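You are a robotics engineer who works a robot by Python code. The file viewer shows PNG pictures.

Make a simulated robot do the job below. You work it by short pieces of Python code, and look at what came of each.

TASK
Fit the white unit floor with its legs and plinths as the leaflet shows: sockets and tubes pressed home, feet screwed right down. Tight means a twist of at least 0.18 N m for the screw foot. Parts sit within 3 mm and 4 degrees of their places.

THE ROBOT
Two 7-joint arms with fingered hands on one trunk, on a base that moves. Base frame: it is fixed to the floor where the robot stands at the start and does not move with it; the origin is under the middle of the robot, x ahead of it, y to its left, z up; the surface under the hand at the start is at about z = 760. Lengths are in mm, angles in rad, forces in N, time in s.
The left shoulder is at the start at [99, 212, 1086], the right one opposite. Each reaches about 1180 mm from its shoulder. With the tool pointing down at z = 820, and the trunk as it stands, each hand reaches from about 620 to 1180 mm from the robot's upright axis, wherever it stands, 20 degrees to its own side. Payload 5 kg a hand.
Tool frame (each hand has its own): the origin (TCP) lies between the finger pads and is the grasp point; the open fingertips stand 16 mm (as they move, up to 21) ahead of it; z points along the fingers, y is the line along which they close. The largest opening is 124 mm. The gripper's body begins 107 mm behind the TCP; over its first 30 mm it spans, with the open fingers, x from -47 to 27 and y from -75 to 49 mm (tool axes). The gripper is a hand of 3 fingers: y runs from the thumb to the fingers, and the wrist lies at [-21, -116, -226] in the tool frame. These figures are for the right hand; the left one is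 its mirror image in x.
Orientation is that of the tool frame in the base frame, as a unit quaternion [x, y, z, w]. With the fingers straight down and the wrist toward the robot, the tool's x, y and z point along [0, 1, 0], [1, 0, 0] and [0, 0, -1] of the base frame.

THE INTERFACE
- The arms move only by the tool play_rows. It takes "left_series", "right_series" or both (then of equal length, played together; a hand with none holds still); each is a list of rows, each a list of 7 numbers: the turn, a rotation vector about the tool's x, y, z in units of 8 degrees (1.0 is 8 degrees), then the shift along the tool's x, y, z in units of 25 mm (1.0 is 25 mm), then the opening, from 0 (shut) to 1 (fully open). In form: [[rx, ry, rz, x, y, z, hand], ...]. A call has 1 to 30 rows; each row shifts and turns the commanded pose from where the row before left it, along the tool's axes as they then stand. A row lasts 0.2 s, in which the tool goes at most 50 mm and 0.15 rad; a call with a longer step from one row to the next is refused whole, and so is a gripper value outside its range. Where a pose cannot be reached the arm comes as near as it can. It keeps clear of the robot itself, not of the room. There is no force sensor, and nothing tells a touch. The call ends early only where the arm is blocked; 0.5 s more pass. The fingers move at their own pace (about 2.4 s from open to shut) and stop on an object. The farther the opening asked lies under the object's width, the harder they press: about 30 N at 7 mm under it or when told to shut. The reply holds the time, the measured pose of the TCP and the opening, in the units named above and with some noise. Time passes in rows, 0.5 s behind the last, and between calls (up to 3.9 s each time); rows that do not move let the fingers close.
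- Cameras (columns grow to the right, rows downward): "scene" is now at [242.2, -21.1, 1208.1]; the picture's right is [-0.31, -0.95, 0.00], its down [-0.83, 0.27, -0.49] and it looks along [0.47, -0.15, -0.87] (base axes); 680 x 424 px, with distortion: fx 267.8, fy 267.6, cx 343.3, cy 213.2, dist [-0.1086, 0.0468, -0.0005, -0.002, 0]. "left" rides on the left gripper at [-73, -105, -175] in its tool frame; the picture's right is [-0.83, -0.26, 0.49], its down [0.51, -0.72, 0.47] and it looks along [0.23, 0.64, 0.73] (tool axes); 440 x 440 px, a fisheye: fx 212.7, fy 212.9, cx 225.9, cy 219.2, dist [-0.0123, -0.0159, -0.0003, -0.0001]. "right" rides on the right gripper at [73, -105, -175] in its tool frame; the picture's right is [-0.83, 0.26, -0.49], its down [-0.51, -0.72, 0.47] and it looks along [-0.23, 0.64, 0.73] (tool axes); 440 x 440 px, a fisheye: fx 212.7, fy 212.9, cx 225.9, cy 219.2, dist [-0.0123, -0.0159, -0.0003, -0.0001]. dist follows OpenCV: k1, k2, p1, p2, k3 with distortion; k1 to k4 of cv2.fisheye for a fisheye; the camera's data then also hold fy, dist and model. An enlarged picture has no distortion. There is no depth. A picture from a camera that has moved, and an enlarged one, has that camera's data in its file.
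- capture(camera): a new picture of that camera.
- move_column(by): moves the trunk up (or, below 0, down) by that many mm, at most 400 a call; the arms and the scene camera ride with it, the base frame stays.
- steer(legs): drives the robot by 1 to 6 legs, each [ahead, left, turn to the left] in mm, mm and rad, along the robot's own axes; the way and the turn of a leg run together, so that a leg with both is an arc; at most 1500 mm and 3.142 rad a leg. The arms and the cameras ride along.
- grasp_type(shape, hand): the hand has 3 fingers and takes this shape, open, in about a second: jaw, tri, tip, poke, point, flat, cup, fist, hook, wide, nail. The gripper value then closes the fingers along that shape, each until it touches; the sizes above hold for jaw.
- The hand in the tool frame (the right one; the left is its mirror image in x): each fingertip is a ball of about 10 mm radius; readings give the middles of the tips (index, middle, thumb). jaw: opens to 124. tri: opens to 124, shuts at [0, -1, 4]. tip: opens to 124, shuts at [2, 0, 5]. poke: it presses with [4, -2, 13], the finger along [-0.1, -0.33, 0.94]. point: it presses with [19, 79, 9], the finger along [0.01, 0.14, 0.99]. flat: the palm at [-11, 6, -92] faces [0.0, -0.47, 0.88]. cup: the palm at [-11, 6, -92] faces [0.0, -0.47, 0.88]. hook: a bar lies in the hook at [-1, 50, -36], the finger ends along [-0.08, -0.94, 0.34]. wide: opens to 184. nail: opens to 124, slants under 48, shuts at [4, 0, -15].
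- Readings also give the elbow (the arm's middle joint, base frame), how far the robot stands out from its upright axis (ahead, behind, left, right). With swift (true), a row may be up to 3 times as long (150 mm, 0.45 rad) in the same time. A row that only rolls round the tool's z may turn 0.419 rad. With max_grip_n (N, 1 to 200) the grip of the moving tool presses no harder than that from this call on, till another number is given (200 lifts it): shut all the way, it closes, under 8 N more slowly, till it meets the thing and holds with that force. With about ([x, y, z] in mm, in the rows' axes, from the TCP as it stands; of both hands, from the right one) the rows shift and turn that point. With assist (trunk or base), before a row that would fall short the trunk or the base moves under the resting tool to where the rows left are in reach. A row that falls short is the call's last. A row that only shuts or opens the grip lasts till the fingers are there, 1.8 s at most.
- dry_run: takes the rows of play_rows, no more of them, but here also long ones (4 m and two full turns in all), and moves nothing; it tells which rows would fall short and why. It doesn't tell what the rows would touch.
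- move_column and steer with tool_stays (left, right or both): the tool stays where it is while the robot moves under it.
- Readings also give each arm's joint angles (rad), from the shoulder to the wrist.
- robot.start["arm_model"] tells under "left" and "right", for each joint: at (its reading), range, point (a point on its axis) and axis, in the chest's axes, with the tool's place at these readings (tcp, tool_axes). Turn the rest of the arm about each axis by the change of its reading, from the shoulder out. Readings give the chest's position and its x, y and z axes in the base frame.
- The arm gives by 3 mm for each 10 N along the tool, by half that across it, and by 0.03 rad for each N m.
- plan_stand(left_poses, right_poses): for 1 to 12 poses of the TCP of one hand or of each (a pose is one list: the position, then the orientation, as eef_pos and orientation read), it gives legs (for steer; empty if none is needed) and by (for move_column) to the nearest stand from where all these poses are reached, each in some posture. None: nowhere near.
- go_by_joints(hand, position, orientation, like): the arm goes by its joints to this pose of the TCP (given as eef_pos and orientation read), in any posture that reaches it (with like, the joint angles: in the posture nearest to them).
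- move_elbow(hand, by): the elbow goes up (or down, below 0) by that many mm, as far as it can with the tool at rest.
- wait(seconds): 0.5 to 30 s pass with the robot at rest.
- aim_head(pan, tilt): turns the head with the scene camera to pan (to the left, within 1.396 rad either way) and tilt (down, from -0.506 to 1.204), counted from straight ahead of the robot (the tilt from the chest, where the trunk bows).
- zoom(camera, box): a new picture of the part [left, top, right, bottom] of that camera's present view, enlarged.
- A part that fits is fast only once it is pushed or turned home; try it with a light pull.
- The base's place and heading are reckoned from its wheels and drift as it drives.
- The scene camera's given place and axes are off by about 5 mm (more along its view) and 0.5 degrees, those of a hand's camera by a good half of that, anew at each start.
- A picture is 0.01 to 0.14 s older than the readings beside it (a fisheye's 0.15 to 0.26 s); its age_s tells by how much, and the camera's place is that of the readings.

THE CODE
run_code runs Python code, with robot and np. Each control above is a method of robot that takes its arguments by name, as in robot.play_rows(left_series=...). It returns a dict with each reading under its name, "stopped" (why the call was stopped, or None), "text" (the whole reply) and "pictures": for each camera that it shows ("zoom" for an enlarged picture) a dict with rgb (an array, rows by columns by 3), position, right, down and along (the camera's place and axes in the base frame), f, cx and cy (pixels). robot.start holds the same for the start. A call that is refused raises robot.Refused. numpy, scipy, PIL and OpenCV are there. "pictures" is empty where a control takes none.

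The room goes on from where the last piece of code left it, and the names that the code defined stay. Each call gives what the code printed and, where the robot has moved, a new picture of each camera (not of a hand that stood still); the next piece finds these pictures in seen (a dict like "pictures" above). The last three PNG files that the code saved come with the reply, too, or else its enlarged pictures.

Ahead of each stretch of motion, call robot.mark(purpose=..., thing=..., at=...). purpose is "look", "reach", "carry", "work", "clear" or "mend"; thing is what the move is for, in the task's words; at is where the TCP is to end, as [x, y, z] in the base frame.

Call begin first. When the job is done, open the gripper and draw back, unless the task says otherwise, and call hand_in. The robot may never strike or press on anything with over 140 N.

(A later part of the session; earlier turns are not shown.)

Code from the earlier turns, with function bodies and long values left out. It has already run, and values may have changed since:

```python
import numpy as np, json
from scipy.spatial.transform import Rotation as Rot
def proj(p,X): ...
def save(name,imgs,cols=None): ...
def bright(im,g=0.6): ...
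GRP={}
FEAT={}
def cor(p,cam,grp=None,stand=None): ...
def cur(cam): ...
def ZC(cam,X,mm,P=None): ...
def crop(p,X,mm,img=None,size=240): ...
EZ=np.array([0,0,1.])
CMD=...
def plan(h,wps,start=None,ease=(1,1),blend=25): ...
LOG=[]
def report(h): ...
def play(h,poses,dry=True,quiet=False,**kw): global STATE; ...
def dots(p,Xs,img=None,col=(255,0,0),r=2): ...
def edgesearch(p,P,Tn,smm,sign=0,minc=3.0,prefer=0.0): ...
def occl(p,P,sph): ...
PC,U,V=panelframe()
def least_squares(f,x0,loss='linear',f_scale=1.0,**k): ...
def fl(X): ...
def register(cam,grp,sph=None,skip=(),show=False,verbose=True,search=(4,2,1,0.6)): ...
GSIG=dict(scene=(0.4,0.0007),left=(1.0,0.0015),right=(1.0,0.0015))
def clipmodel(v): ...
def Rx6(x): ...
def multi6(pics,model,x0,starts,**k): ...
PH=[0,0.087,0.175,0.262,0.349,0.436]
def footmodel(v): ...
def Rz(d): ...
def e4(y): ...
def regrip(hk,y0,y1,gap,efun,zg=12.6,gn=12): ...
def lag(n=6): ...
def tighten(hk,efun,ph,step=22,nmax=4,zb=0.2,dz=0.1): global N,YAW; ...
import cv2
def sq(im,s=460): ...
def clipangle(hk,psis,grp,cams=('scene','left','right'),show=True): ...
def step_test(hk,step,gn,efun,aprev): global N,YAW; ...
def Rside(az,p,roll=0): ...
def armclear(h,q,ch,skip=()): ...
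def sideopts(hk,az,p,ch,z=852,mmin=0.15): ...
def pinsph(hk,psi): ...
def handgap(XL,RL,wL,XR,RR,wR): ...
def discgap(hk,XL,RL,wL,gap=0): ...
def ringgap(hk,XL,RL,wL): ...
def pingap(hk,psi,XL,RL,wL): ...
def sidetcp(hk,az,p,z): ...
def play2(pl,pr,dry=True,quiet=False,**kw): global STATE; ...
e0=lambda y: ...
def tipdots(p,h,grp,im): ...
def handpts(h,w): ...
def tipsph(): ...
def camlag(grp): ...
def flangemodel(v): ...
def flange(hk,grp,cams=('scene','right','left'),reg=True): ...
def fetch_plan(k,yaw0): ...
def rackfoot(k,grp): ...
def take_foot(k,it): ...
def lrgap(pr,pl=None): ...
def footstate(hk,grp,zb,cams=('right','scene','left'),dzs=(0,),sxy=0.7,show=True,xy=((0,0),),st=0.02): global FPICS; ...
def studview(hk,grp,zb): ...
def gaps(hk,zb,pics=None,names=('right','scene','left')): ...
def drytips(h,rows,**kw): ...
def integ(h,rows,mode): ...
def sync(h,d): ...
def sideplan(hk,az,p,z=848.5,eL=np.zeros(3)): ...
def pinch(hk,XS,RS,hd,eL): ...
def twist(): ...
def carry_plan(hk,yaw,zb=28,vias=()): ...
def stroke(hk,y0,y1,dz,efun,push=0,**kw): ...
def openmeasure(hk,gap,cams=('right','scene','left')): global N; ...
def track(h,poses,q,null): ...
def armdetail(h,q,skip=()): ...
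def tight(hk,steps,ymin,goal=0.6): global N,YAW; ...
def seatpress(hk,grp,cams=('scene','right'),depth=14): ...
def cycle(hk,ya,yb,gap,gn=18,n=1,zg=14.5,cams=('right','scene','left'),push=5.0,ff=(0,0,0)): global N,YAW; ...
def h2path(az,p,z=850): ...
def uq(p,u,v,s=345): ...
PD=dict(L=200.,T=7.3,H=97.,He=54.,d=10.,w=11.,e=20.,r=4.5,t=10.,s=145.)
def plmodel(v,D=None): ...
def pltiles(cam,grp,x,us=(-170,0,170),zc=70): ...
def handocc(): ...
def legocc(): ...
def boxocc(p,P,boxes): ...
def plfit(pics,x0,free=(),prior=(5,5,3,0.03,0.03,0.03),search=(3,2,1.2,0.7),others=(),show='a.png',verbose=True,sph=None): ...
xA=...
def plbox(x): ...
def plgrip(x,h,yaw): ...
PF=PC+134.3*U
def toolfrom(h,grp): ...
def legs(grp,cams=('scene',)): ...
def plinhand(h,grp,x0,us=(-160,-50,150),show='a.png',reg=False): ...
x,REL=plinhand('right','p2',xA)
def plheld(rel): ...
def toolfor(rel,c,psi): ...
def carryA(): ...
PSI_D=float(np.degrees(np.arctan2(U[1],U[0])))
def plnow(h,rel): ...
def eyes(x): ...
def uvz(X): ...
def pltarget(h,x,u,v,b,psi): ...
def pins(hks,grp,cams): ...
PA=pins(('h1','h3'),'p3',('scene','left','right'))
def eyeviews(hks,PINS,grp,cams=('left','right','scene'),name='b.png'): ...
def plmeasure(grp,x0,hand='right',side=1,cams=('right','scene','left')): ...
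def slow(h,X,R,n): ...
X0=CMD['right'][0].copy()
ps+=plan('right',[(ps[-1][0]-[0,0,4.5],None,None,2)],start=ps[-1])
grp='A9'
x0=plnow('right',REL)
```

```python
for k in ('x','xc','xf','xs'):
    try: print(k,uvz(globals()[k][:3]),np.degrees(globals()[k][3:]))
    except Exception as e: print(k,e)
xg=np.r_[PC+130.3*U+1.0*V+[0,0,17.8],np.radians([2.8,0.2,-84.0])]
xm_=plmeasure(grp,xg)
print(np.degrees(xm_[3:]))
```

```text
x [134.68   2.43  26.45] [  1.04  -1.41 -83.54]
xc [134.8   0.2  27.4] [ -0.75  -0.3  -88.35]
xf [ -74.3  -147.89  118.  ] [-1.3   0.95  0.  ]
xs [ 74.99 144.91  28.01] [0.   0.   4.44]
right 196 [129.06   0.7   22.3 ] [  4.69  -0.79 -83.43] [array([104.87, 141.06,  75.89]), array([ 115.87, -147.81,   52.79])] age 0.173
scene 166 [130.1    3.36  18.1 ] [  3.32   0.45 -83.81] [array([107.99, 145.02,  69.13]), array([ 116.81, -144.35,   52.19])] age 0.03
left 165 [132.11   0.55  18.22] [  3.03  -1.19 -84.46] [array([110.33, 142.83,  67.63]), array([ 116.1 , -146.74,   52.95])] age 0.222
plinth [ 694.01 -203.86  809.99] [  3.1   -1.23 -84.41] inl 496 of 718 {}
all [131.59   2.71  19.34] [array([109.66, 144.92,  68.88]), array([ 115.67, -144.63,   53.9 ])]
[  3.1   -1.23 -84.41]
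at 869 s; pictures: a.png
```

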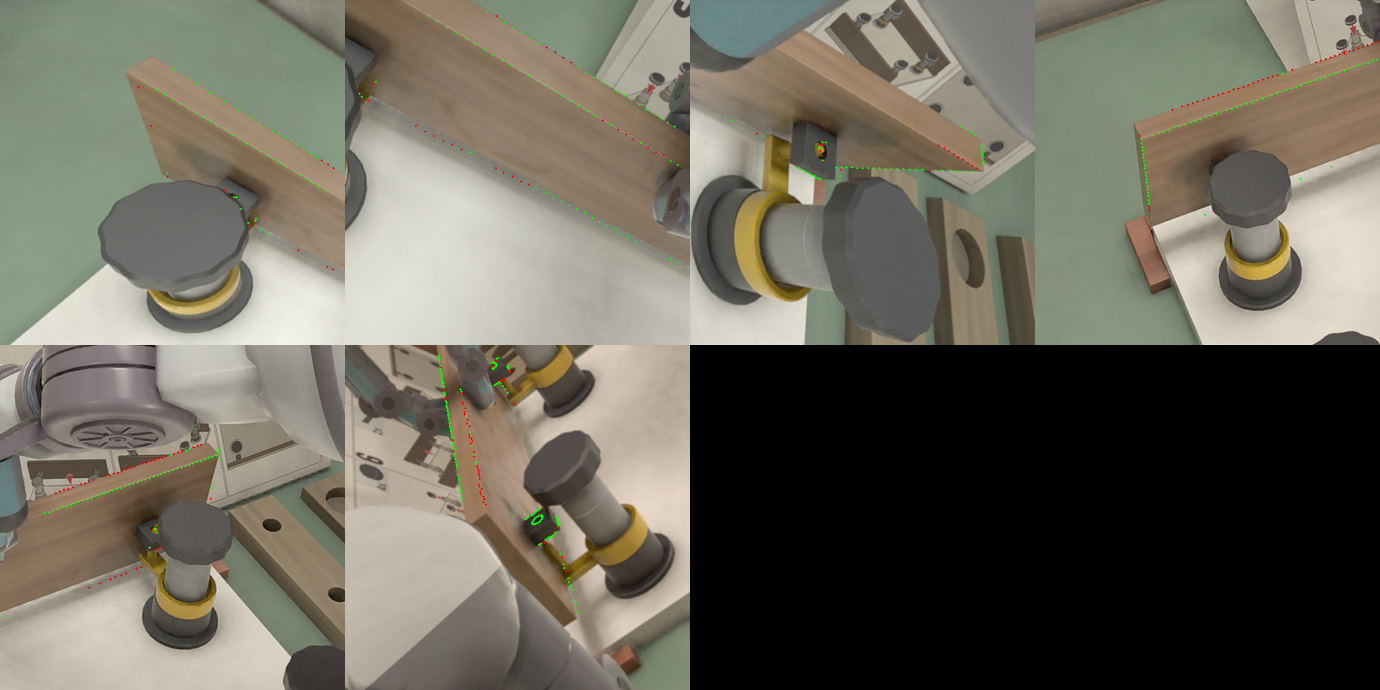

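```python
def rotabout(h,P,Q):
    X,R,g=CMD[h];return P+Q@(X-P),Q@R
P3=PC+PA[1][0]*U+PA[1][1]*V+[0,0,58]
X,R=rotabout('right',P3,Rz(-1.3));X=X+0.3*V
print(X-CMD['right'][0])
robot.mark(purpose='carry',thing='far plinth',at=[float(a) for a in X-[0,0,20]])
ps=slow('right',X,R,4)
play('right',ps+[ps[-1]]*3)
grp='A10'
for c in ('scene','left','right'):
    try: register(c,grp)
    except Exception as e: print(c,'fail',e)
eyeviews(('h1','h3'),PA,grp)
```

```text
[3.27 0.27 0.  ]
right t 870.8 tcp [ 693.2 -204.1  899.4] meas-cmd [ 0.49  1.24 -1.23] rot [-0.12  0.36  0.3 ] w 9.6 tips [[11.0, 11.7, 4.4], [-16.4, 13.6, 3.7], [1.6, -15.7, 2.7]]
   q [1.518, 0.983, -1.833, 1.796, 0.737, -0.808, 1.138] elbow [295.0, -523.5, 1303.5] chest [-8.5, 65.2, 1375.5] stopped None
reg scene [ 0.07 -0.03  0.41] [ 0.   -0.05 -0.06] n 221 inl 0.99 {1: (49, 0.01), 2: (98, -0.0), 3: (74, -0.01)}
reg left [-1.59 -2.33  0.95] [-0.09  0.1  -0.1 ] n 214 inl 0.97 {0: (1, 0.23), 1: (46, -0.03), 2: (99, 0.0), 3: (68, -0.04)}
reg right [-0.57 -0.03  0.21] [ 0.01 -0.01  0.04] n 19 inl 1.00 {1: (19, -0.02)}
at 871 s; pictures: scene, b.png
```

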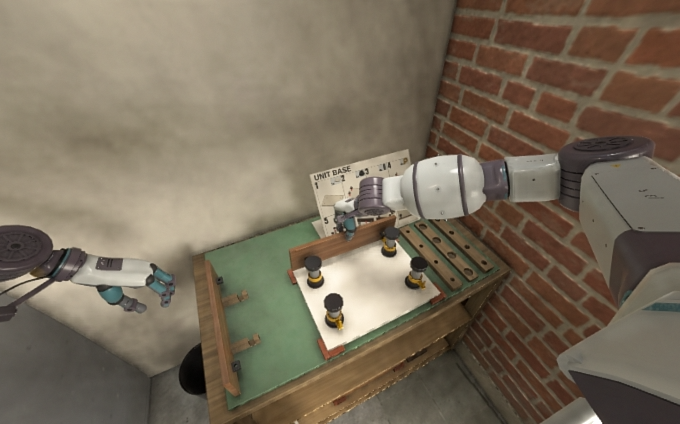

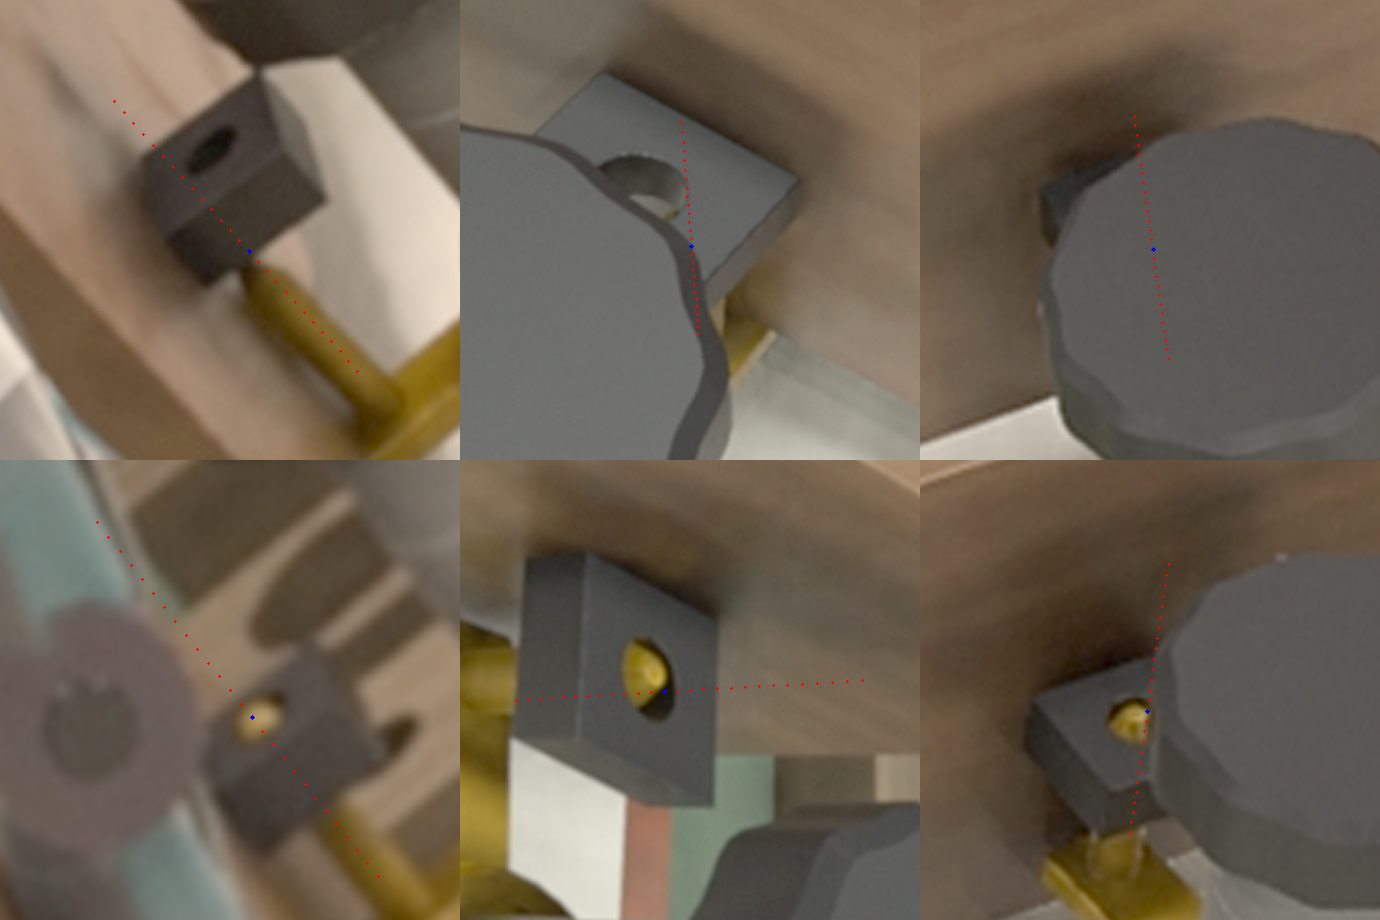

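```python
xm2=plmeasure(grp,xm_+[1.5,0,-1,0,0,-0.005])
print(np.degrees(xm2[3:]))
PA2=pins(('h1','h3'),grp,('scene','left'))
for l in LOG[-8:]: print(l[0],l[1][0],l[2]['right_eef_pos'] if 'right_eef_pos' in l[2] else list(l[2].keys()))
```

```text
right 202 [135.1    1.81  18.41] [  3.46  -0.95 -84.64] [array([113.94, 143.76,  69.01]), array([ 118.77, -145.7 ,   52.06])] age 0.167
scene 314 [136.81   2.7   18.36] [  3.46  -2.65 -84.61] [array([114.22, 144.77,  68.  ]), array([ 119.44, -144.74,   51.82])] age 0.024
left 185 [132.98   7.22  19.71] [  3.07  -1.12 -84.59] [array([111.59, 149.51,  69.28]), array([ 116.67, -140.06,   54.33])] age 0.216
plinth [ 697.78 -204.24  808.09] [  2.9   -1.5  -84.98] inl 492 of 629 {}
all [135.32   2.04  17.44] [array([114.62, 144.63,  66.4 ]), array([ 117.78, -145.01,   52.46])]
[  2.9   -1.5  -84.98]
h1 pin [116.87 149.34  62.92] dpsi 6.0 159
h3 pin [ 116.27 -142.48   62.55] dpsi 4.7 171
both [579.93 171.62 894.5 ] [577.9, 172.5, 893.3]
right [581.54 171.54 864.7 ] [581.5, 172.3, 862.3]
right [581.54 171.54 864.7 ] [582.0, 171.5, 863.8]
right [ 704.29 -203.8   949.7 ] [706.4, -203.2, 951.2]
right [ 696.02 -204.66  907.02] [697.0, -202.2, 906.5]
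right [ 695.69 -204.82  905.13] [697.5, -203.4, 904.4]
right [ 689.43 -205.61  900.63] [691.7, -205.2, 902.4]
right [ 692.71 -205.34  900.63] [693.2, -204.1, 899.4]
at 871 s; pictures: a.png
```

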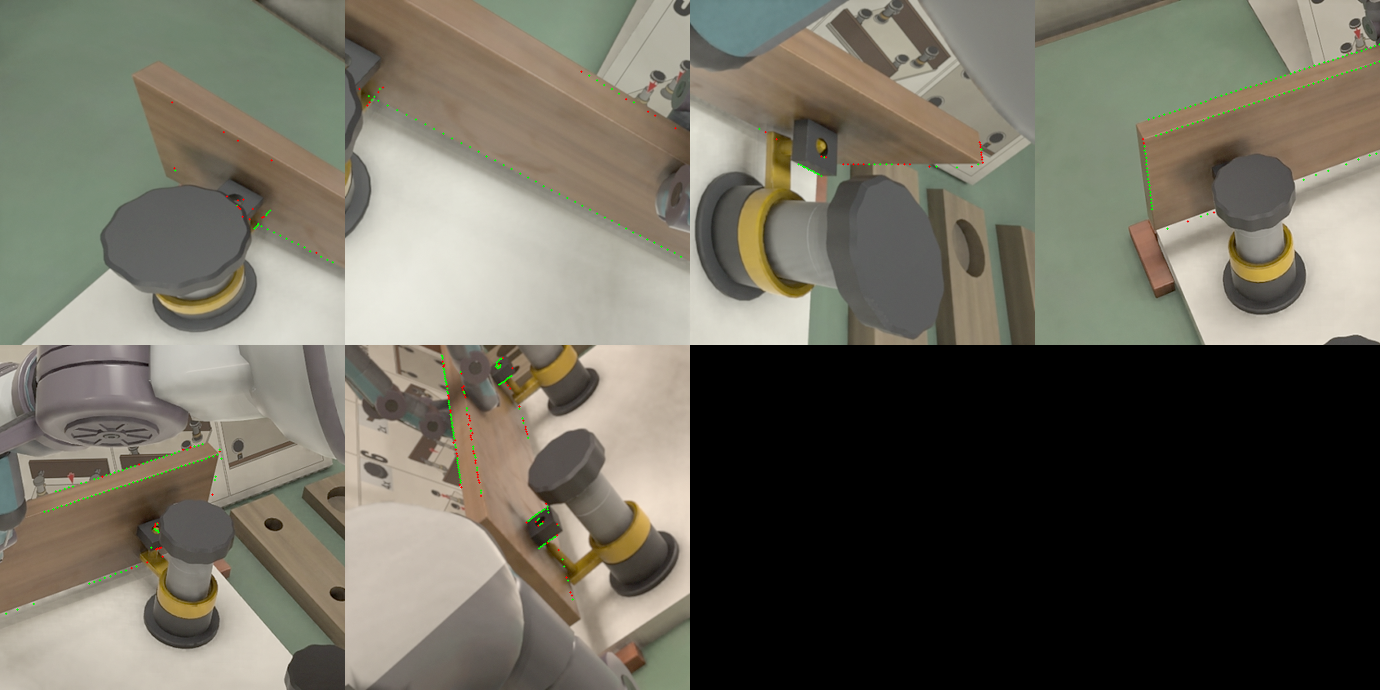

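```python
for hk in ('h1','h3'):
    try: print(hk,clipangle(hk,grp))
    except Exception as e: print(e)
```

```text
clipangle() missing 1 required positional argument: 'grp'
clipangle() missing 1 required positional argument: 'grp'
at 871 s; pictures: none, as the robot has not moved
```

```python
GRP['left',grp]=GRP['left','A9'].copy()
PA2=pins(('h1','h3'),grp,('scene','left'))
PA3=pins(('h1','h3'),grp,('scene',))
X=PC+PA[0][0]*U+PA[0][1]*V+[0,0,60]
ims=[]
for cam in ('left','right'):
    p=cor(ZC(cam,X,50),cam,grp);im=np.ascontiguousarray(bright(p['rgb']));u,v=proj(p,X);dist=np.linalg.norm(p['position']-X);r=p['f']*35/dist
    k=700/(2*r);M=np.array([[k,0,350-k*u],[0,k,350-k*v]]);im=cv2.warpAffine(im,M,(700,700),flags=cv2.INTER_CUBIC)
    globals()['pp_'+cam]=(p,u,v,k);print(cam,p['position'],dist,k,im.shape)
    ims.append(im)
save('b.png',ims,2)
```

```text
h1 pin [116.23 149.41  64.04] dpsi 6.1 166
h3 pin [ 115.28 -141.58   64.34] dpsi 5.0 172
h1 pin [116.84 142.31  63.51] dpsi -3.6 72
h3 pin [ 115.72 -141.97   63.55] dpsi 4.8 107
left [ 497.33  440.66 1157.34] 612.9665111030439 5.500417364528391 (700, 700, 3)
right [ 586.71 -139.61 1076.39] 252.05978158331934 3.234023371610461 (700, 700, 3)
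at 871 s; pictures: b.png
```

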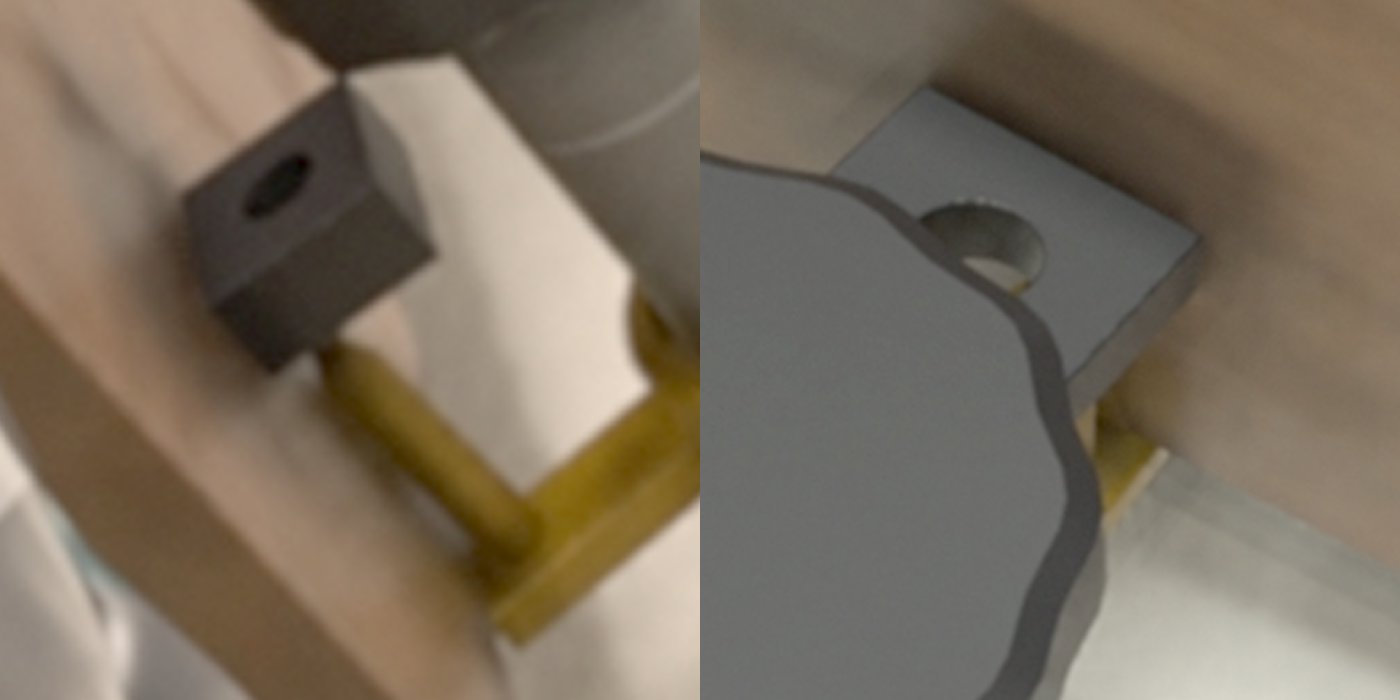

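```python
FPH={}
def footphase(grp):
    for hk in ('h1','h2','h3','h4'):
        c=FEAT[hk];p=cor(ZC('scene',c+[0,0,97],80),'scene',grp)
        r=multi6([p],footmodel,np.r_[c+[0,0,90.1],0,0,0],[(0,0,d,0,0,ph) for ph in PH for d in (0,)],prior=(0.5,0.5,0.2,0.001,0.001,0.2),search=(1.5,0.8,0.5),minc=0.8,sph=handocc())
        FPH[hk]=r[0];print(hk,'foot',r[0][:3]-c,np.degrees(r[0][5])%30,r[3])
footphase(grp)
def reg2(cam,grp,boxes=(),show=None,search=(3,2,1.2,0.7,0.5),verbose=True):
    raw=cur(cam);GRP[cam,grp]=np.zeros(6);p0=cor(raw,cam);H,W=raw['rgb'].shape[:2];T=[];hs=handocc()
    for hk in ('h1','h2','h3','h4'):
        c=FEAT[hk];oth=[s for k in ('h1','h2','h3','h4') if k!=hk for s in [(FEAT[k]+[0,0,97],28)]+[(FEAT[k]+[0,0,z],r) for z,r in ((10,27),(30,24),(50,17),(62,17),(74,17))]]
        for kind in ('fl','ft'):
            x=np.r_[c,0,0,0] if kind=='fl' else FPH[hk];m=c+[0,0,5 if kind=='fl' else 97]
            u,v=proj(p0,m);dist=np.linalg.norm(m-p0['position'])
            if (m-p0['position'])@p0['along']<30 or (cam!='scene' and np.hypot(u-226,v-219)>185): continue
            zp=ZC(cam,m,90,raw)
            if zp is None: continue
            Rm=Rx6(x);L,Tn,ids=(flangemodel if kind=='fl' else footmodel)(Rm.T@(p0['position']-x[:3]));P=x[:3]+L@Rm.T;Tn=Tn@Rm.T
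            own=[(c+[0,0,z],r) for z,r in ((36,22),(50,16),(62,16),(74,16),(97,27))] if kind=='fl' else []
            q=proj(zp,P);hh,ww=zp['rgb'].shape[:2]
            ok=occl(p0,P,hs+oth+own)&boxocc(p0,P,boxes)&(q[:,0]>14)&(q[:,0]<ww-14)&(q[:,1]>14)&(q[:,1]<hh-14)
            if ok.sum()>5: T.append((zp,P[ok],Tn[ok],hk+kind,6 if kind=='fl' else 1.5,0.3 if kind=='fl' else 0.6))
    g=np.zeros(6);pr=np.r_[[GSIG[cam][0]]*3,[GSIG[cam][1]]*3]*1.5
    for s in (search if cam!='scene' else (1.5,1,0.6)):
        D=[];GRP[cam,grp]=g
        for zp,P,Tn,nm,mc,sg in T:
            q=cor(zp,cam,grp);u_,n,ok,sc=edgesearch(q,P,Tn,s,0,mc)
            if ok.sum()>2: D.append((zp,P[ok],u_[ok],n[ok],sc[ok],nm,sg))
        def parts(g):
            GRP[cam,grp]=g;return [((proj(cor(zp,cam,grp),Pk)-u_)*n).sum(1)/sc for zp,Pk,u_,n,sc,_,sg in D]
        o=least_squares(lambda g:np.concatenate([e/d[6] for e,d in zip(parts(g),D)]+[g/pr]),g,loss='cauchy',f_scale=max(0.7,s),x_scale=pr);g=o.x
    E=parts(g);GRP[cam,grp]=g
    if verbose: print('reg2',cam,g[:3],np.degrees(g[3:]),{d[5]:(len(e),int((np.abs(e)<0.35).sum())) for d,e in zip(D,E)})
    if show: save(show,[sq(dots(cor(d[0],cam,grp),d[1],np.ascontiguousarray(bright(d[0]['rgb'])),r=1),345) for d in D],4)
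    return g
reg2('scene',grp,[xm2]);reg2('left',grp,[xm2],show='a.png');reg2('right',grp,[xm2],show='b.png')
```

```text
h1 foot [-0.14  0.24 90.26] 8.427439400415281 128
h2 foot [ 0.07  0.07 90.35] 1.1372894352904743 140
h3 foot [-0.05 -0.14 90.21] 20.324950149828634 123
h4 foot [ 0.21  0.14 90.35] 22.988599851388944 145
reg2 scene [-0.2  -0.74  0.33] [-0.05 -0.03 -0.06] {'h1fl': (50, 49), 'h1ft': (173, 160), 'h2fl': (41, 35), 'h2ft': (178, 175), 'h3fl': (50, 47), 'h3ft': (163, 131), 'h4fl': (48, 47), 'h4ft': (153, 138)}
reg2 left [-1.16 -1.88  1.62] [-0.05  0.09 -0.16] {'h1fl': (50, 50), 'h1ft': (137, 125), 'h2fl': (50, 43), 'h2ft': (133, 114), 'h3fl': (50, 50), 'h3ft': (97, 46), 'h4fl': (33, 31), 'h4ft': (105, 51)}
reg2 right [-1.34  1.41  0.12] [-0.09 -0.01 -0.13] {'h1fl': (44, 39), 'h1ft': (170, 164), 'h3fl': (48, 48), 'h3ft': (126, 96)}
at 871 s; pictures: a.png, b.png
```

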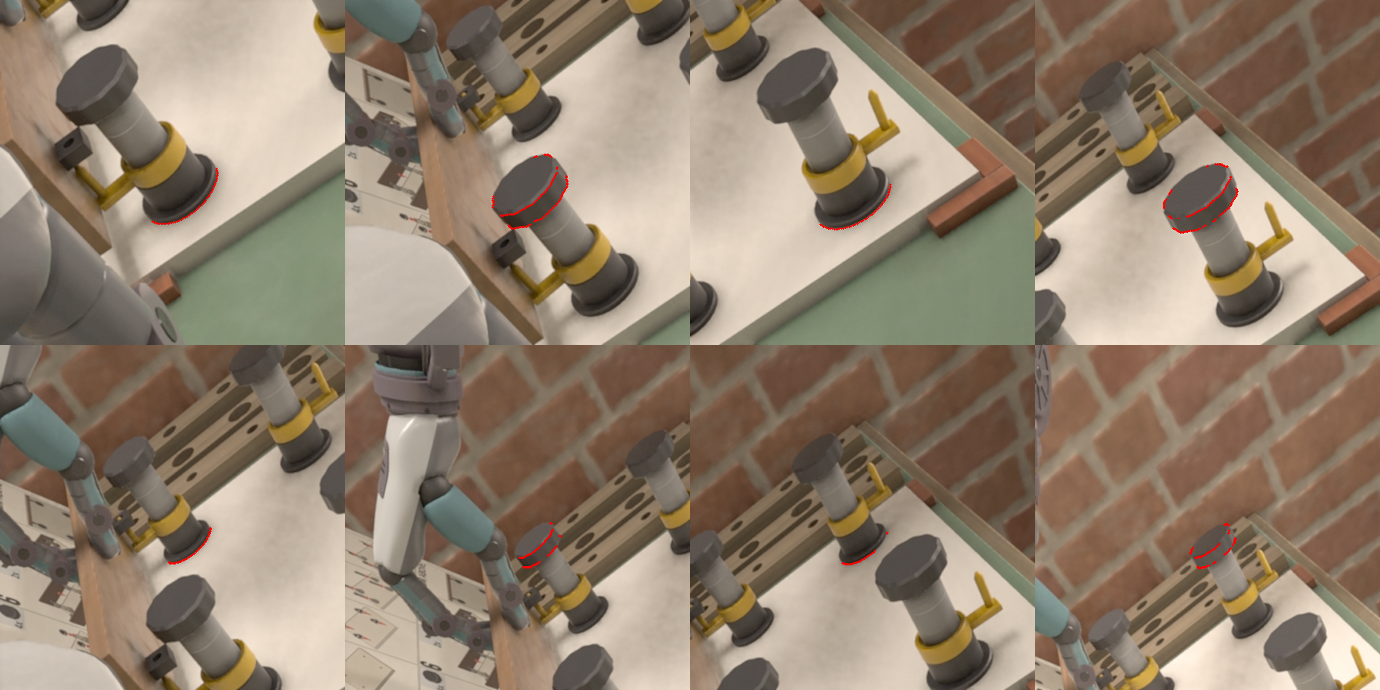

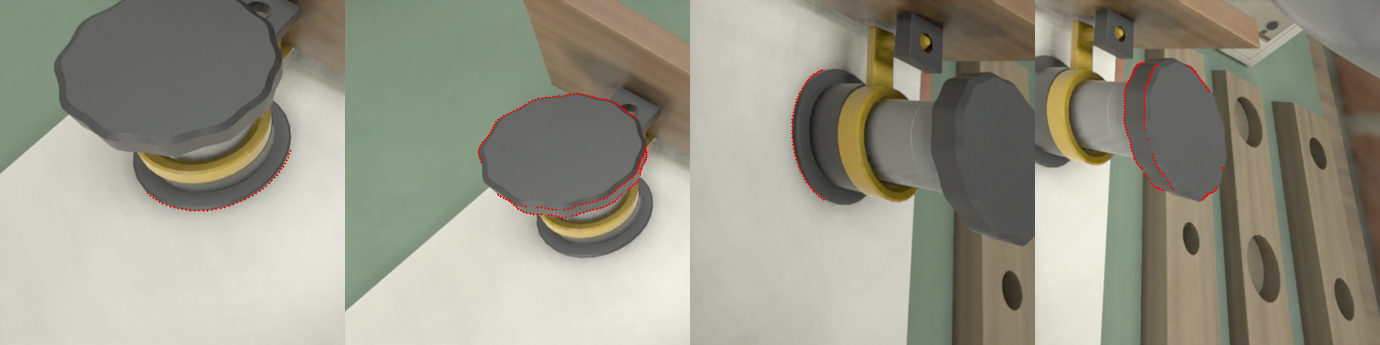

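```python
def eyemodel(v):
    """origin: centre of the hole on the eye's top; x along the plinth, +y towards the plinth"""
    L=[];Tn=[];ids=[];w=11.0;t=9.7;y0=-10.1;y1=10.7;r=4.25
    def line(a,b,k,n=12):
        a=np.array(a,float);b=np.array(b,float);u=(np.arange(n)+0.5)/n;L.append(a+u[:,None]*(b-a));Tn.append(np.tile((b-a)/np.linalg.norm(b-a),(n,1)));ids.extend([k]*n)
    th=np.radians(np.arange(0,360,12.));L.append(np.stack([r*np.cos(th),r*np.sin(th),0*th],-1));Tn.append(np.stack([np.sin(th),-np.cos(th),0*th],-1));ids.extend([0]*len(th))
    for q in (1,-1):
        vis=v[0]*q>w+5
        line((q*w,y0+1,-t if vis else 0),(q*w,y1-1,-t if vis else 0),1)
        if vis: line((q*w,y1,-t+1),(q*w,y1,-1),4,6)
        if vis!=(v[1]<y0-5): line((q*w,y0,-t+1),(q*w,y0,-1),4,6)
    z=-t if v[1]<y0-5 else 0;line((-w+1,y0,z),(w-1,y0,z),2);line((-w+1,y1,0),(w-1,y1,0),3)
    return np.concatenate(L),np.concatenate(Tn),np.array(ids)
def footocc(): return [(FEAT[k]+[0,0,96.5]+17*np.array([np.cos(a),np.sin(a),0]),10.5) for k in ('h1','h2','h3','h4') for a in np.radians(np.arange(0,360,20))]+[(FEAT[k]+[0,0,z],r) for k in ('h1','h2','h3','h4') for z,r in ((97,16),(50,16),(62,16),(74,16),(84,16))]
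def eyefit(x,s,grp,cams=('left','right','scene'),rng=(-3,0,3)):
    Rm=Rx6(x);e=x[:3]+Rm@[s*145,-PD['T']-PD['d'],PD['He']];pics=[]
    for cam in cams:
        p=ZC(cam,e,50)
        if p is not None: pics.append(cor(p,cam,grp))
    y,info,ims,n=multi6(pics,eyemodel,np.r_[e,x[3:]],[(a,b,0,0,0,0) for a in rng for b in rng],prior=(6,6,4,0.005,0.005,0.01),search=(2,1.2,0.7,0.5),minc=1.0,sph=footocc()+handocc())
    under=y[:3]-9.7*Rx6(y)[:,2];print('eye',s,'under',uvz(under),n,[sum(v[0] for v in i.values()) for i in info])
    return under,[crop(p,y[:3],60,im,345) for p,im in zip(pics,ims)]
def pinfit(hk,grp,cams=('left','right','scene'),boxes=()):
    psi=PSI_D+(0 if hk in('h1','h3') else 180);c=FEAT[hk];d=np.array([np.cos(np.radians(psi)),np.sin(np.radians(psi)),0]);m=c+[0,0,42]+25*d;pics=[]
    for cam in cams:
        p=ZC(cam,m,75)
        if p is not None: pics.append(cor(p,cam,grp))
    x,info,ims,n=multi6(pics,clipmodel,np.r_[c+[0,0,28],0,0,0],[(0,0,0,0,0,np.radians(psi+a)) for a in (-4,-2,0,2,4,6)],prior=(0.4,0.4,1.5,0.003,0.003,0.1),sph=footocc()+handocc())
    pin=x[:3]+Rx6(x)@[41.5,0,35.5];print(hk,'pin',uvz(pin),'dpsi %.1f'%(np.degrees(x[5])-psi),'off',x[:3]-c,n,[sum(v[0] for v in i.values()) for i in info])
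    return uvz(pin),[crop(p,m,90,im,345) for p,im in zip(pics,ims)]
ims=[]
for s in (-1,1): e,im=eyefit(xm2,s,grp);ims+=im
save('a.png',ims,3);ims=[]
for hk in ('h1','h3'): e,im=pinfit(hk,grp);ims+=im
save('b.png',ims,3)
```

```text
eye -1 under [111.13 148.64  68.95] 106 [76, 50, 18]
eye 1 under [ 115.41 -140.96   53.8 ] 119 [52, 52, 42]
h1 pin [116.32 149.03  63.89] dpsi 5.5 off [-0.25  0.09 28.69] 207 [150, 44, 109]
h3 pin [ 115.61 -142.     63.18] dpsi 4.9 off [-0.49 -0.63 27.44] 274 [131, 135, 153]
at 871 s; pictures: a.png, b.png
```

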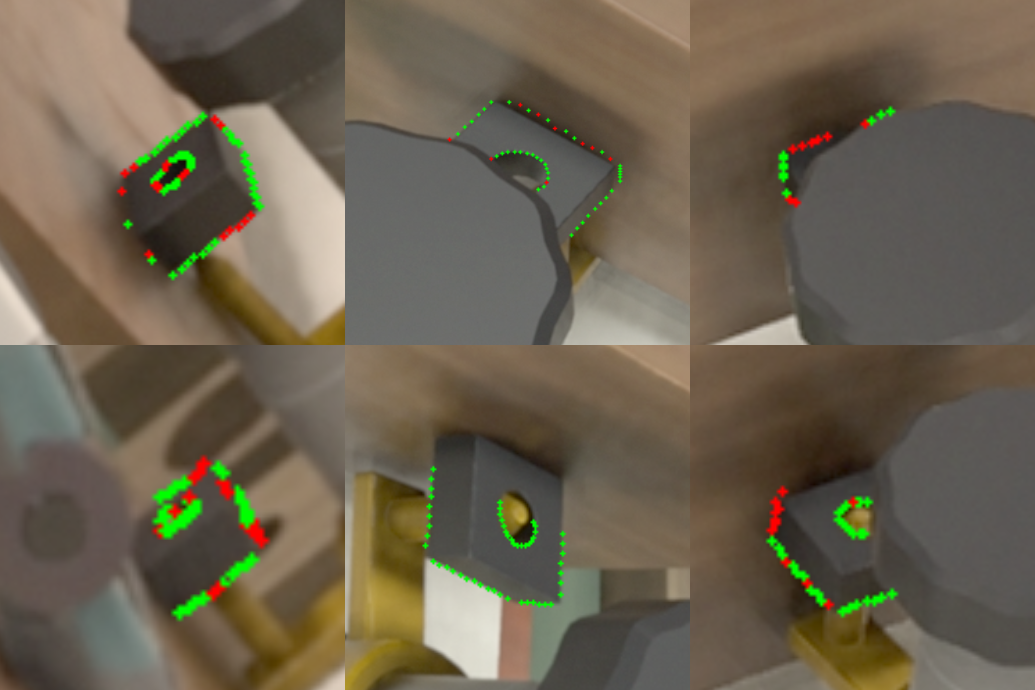

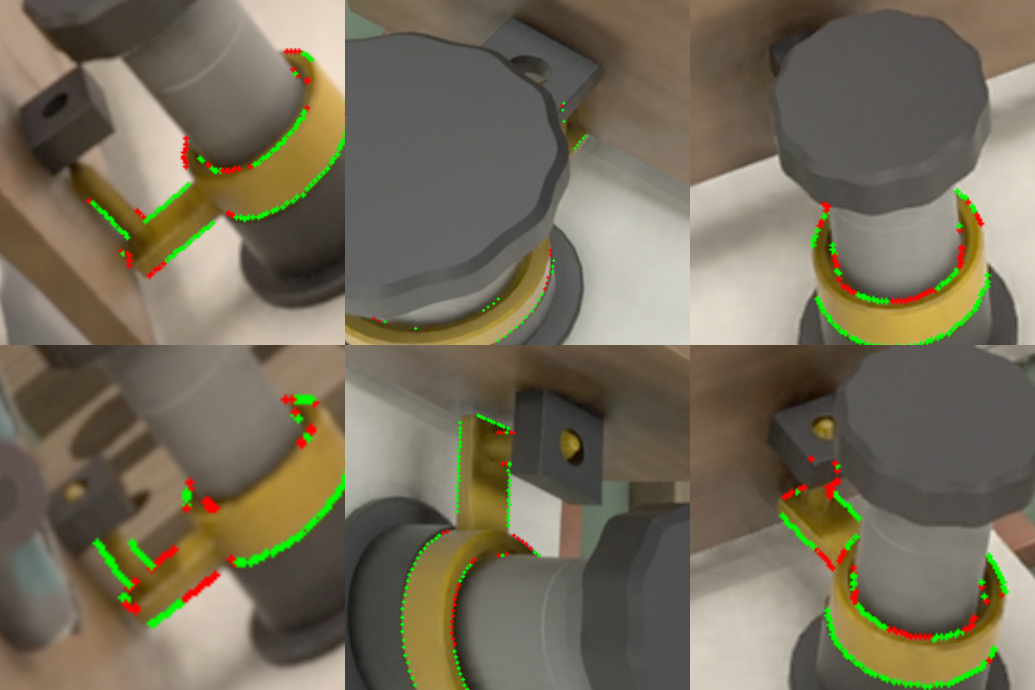

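```python
P3=PC+115.6*U-142*V+[0,0,58]
X,R=rotabout('right',P3,Rz(-1.0));X=X+0.2*U
print(X-CMD['right'][0])
ps=slow('right',X,R,4)
play('right',ps+[ps[-1]]*3)
grp='A11'
def survey(x,grp,hks=('h1','h3'),cams=('left','right','scene'),rng=(-3,0,3)):
    for c in cams: reg2(c,grp,[x],verbose=False)
    ims=[];E=[];Pn=[]
    for s in (-1,1): e,im=eyefit(x,s,grp,cams,rng);ims+=im;E.append(uvz(e))
    save('a.png',ims,len(cams));ims=[]
    for hk in hks: e,im=pinfit(hk,grp,cams);ims+=im;Pn.append(e)
    return E,Pn
def xfrom(E,lean=0.):
    """plinth pose from the two eye undersides (u,v,z), first s=-1"""
    a,b=[PC+e[0]*U+e[1]*V+[0,0,e[2]] for e in E];ex=(b-a)/np.linalg.norm(b-a);ey=np.cross(EZ,ex);ey/=np.linalg.norm(ey);ez=np.cross(ex,ey)
    Rp=np.stack([ex,ey,ez],1)@Rot.from_rotvec([np.radians(lean),0,0]).as_matrix();c=(a+b)/2-Rp@[0,-PD['T']-PD['d'],PD['He']-PD['t']]
    psi=np.arctan2(Rp[1,0],Rp[0,0]);rv=Rot.from_matrix(Rp@Rz(np.degrees(psi)).T).as_rotvec();return np.r_[c,rv[:2],psi]
xg=xfrom([(115,148.6,69),(115.6,-141,53.8)],1.2);print(uvz(xg[:3]),np.degrees(xg[3:]))
E,Pn=survey(xg,grp)
eyeviews(('h1','h3'),Pn,grp)
```

```text
[ 2.71 -0.07  0.  ]
right t 872.4 tcp [ 697.2 -204.9  900.6] meas-cmd [ 1.78  0.5  -0.03] rot [-0.04  0.29  0.33] w 10.0 tips [[9.9, 11.6, 3.4], [-16.4, 13.6, 3.7], [1.6, -15.7, 2.7]]
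   q [1.515, 0.977, -1.826, 1.791, 0.731, -0.819, 1.154] elbow [300.9, -523.1, 1301.8] chest [-8.6, 65.2, 1375.5] stopped None
[134.03   6.05  19.24] [  3.09  -0.96 -85.44]
eye -1 under [115.51 150.62  68.08] 99 [72, 18, 26]
eye 1 under [ 117.02 -147.95   51.72] 81 [44, 67, 17]
h1 pin [115.36 147.57  63.64] dpsi 3.1 off [-0.86  0.19 27.87] 245 [148, 64, 100]
h3 pin [ 115.73 -142.99   63.89] dpsi 3.4 off [-0.59 -0.39 28.28] 247 [141, 130, 127]
at 873 s; pictures: scene, a.png, b.png
```

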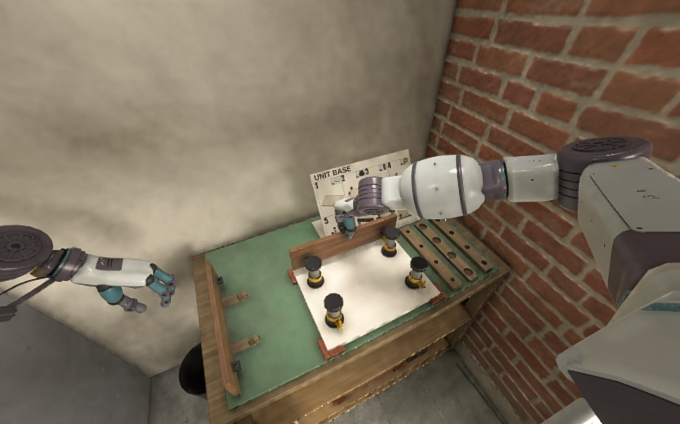

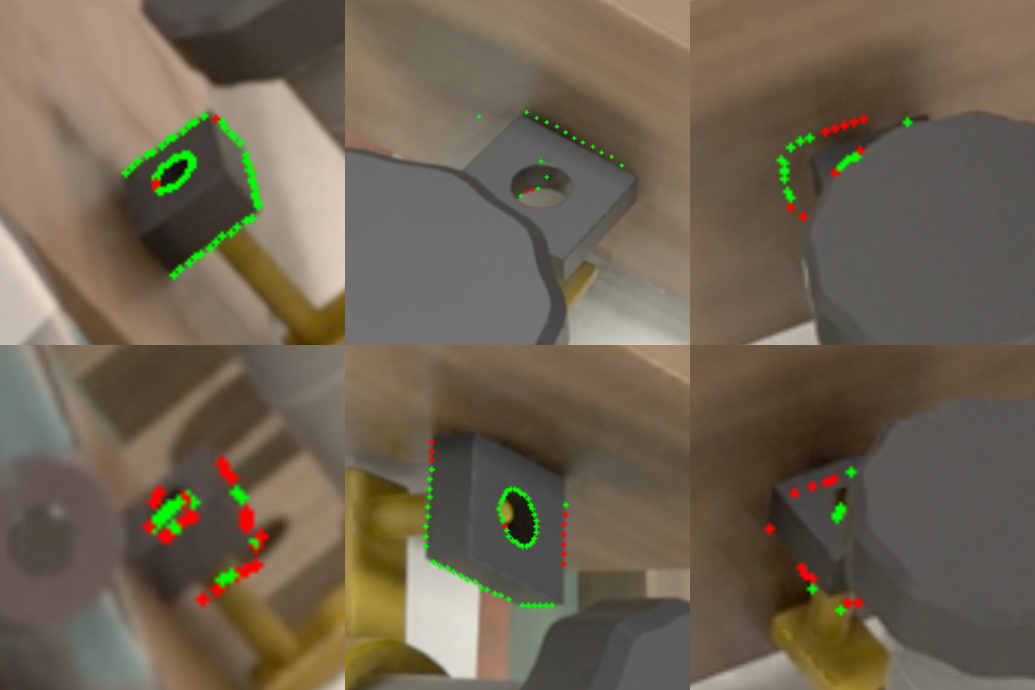

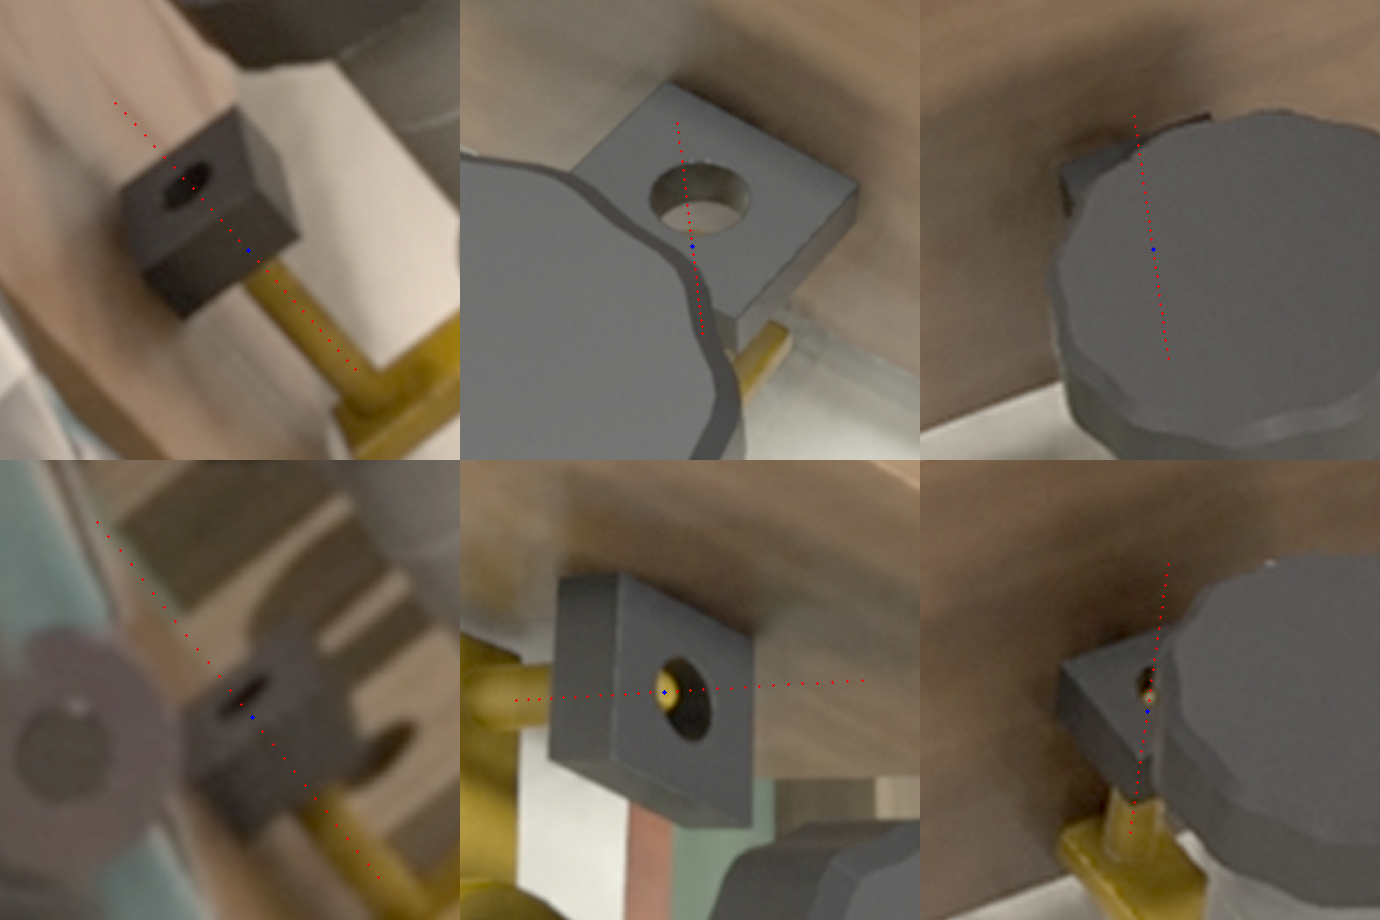

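```python
Pm=PC+116*U+2*V+[0,0,62]
Q=Rot.from_rotvec(np.radians(-0.9)*U).as_matrix()
X,R=rotabout('right',Pm,Q);X=X+[0,0,-9]
print(X-CMD['right'][0])
ps=slow('right',X,R,5)
play('right',ps+[ps[-1]]*2)
grp='A12'
xg=xfrom([(115.8,146.5,55),(115.8,-143.5,50)],0.5)
E,Pn=survey(xg,grp)
eyeviews(('h1','h3'),Pn,grp)
```

```text
[-0.06  0.75 -8.99]
right t 874.3 tcp [ 696.6 -205.1  891.1] meas-cmd [ 1.24 -0.45 -0.54] rot [0.14 0.09 0.25] w 9.5 tips [[8.4, 12.5, 4.1], [-15.1, 14.3, 5.0], [1.6, -15.7, 2.7]]
   q [1.497, 0.969, -1.824, 1.785, 0.703, -0.822, 1.168] elbow [301.7, -520.1, 1299.5] chest [-8.5, 65.2, 1375.5] stopped None
eye -1 under [115.11 146.38  54.92] 96 [71, 49, 3]
eye 1 under [ 114.81 -141.95   52.2 ] 90 [48, 53, 34]
h1 pin [116.04 145.24  63.05] dpsi -0.1 off [-0.33  0.23 27.38] 200 [135, 43, 106]
h3 pin [ 115.73 -142.01   62.79] dpsi 5.4 off [-0.66 -0.76 27.42] 233 [116, 93, 133]
at 874 s; pictures: scene, right, a.png, b.png
```

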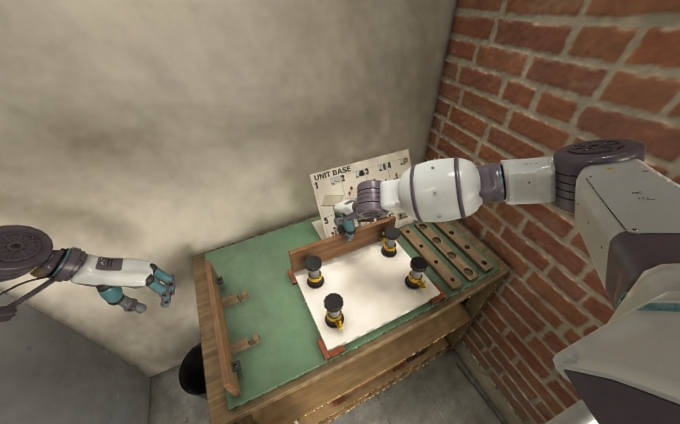

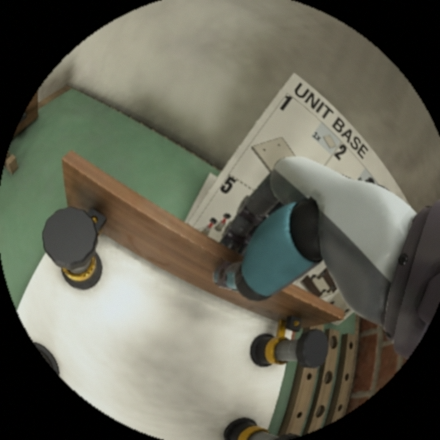

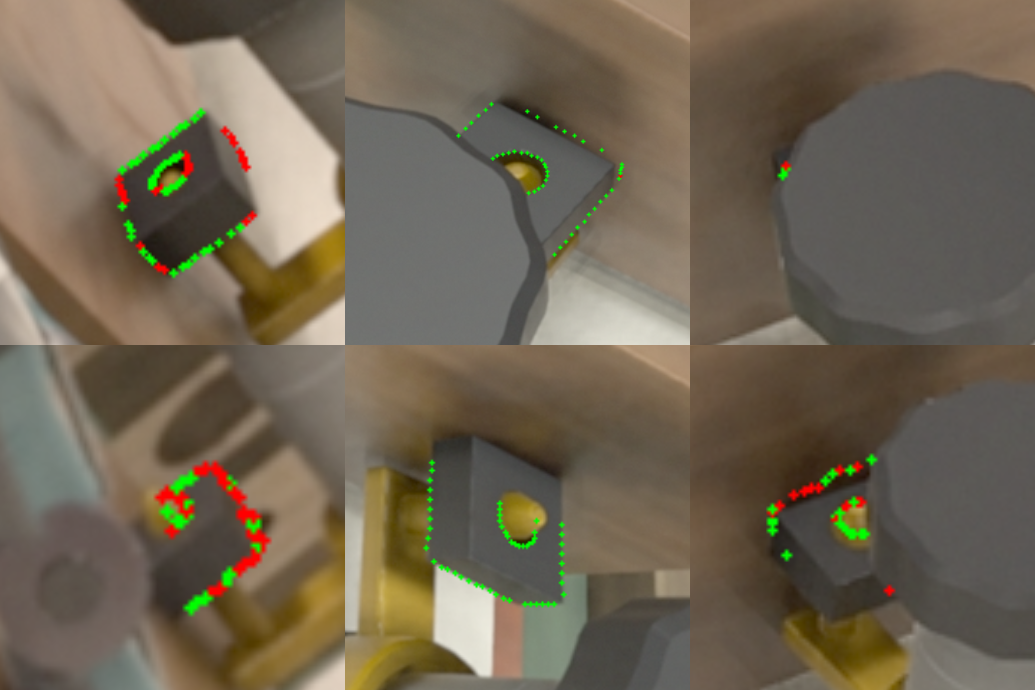

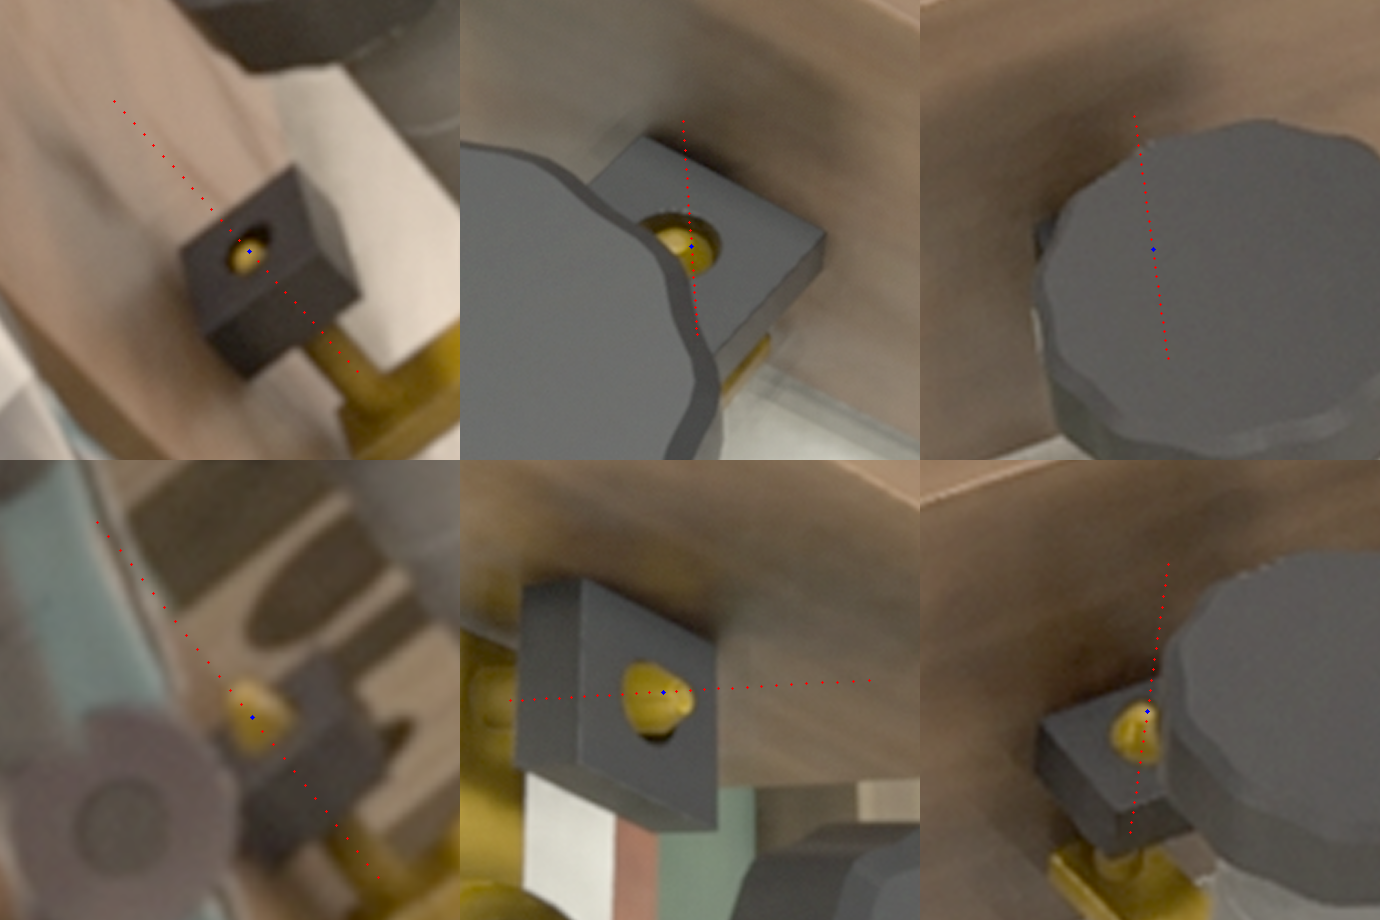

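```python
Pm=PC+116*U+2*V+[0,0,53]
Q=Rot.from_rotvec(np.radians(-0.4)*U).as_matrix()
X,R=rotabout('right',Pm,Q);X=X+[0,0,-12]-2.2*V
print(X-CMD['right'][0])
ps=slow('right',X,R,6)
play('right',ps+[ps[-1]]*2)
grp='A13'
xg=xfrom([(116,145,42.8),(116,-145,42.8)],0)
E,Pn=survey(xg,grp,rng=(-1.5,0,1.5))
eyeviews(('h1','h3'),Pn,grp)
```

```text
[  0.14  -1.86 -12.  ]
right t 876.2 tcp [ 697.2 -205.3  879.5] meas-cmd [ 1.69  1.21 -0.14] rot [ 0.13  0.03 -0.07] w 9.6 tips [[4.9, 13.1, 4.8], [-15.1, 14.3, 5.0], [-0.2, -16.0, 3.2]]
   q [1.48, 0.958, -1.822, 1.768, 0.684, -0.822, 1.178] elbow [301.5, -516.9, 1292.0] chest [-8.5, 65.2, 1375.5] stopped None
eye -1 under [115.96 145.66  41.3 ] 58 [56, 37, 0]
eye 1 under [ 115.71 -146.37   41.91] 88 [40, 46, 29]
h1 pin [115.5  142.98  63.05] dpsi -3.5 off [-0.99  0.41 27.57] 239 [134, 73, 107]
h3 pin [ 115.63 -141.35   62.7 ] dpsi 5.2 off [-0.72 -0.26 27.26] 226 [109, 94, 122]
at 876 s; pictures: scene, right, a.png, b.png
```

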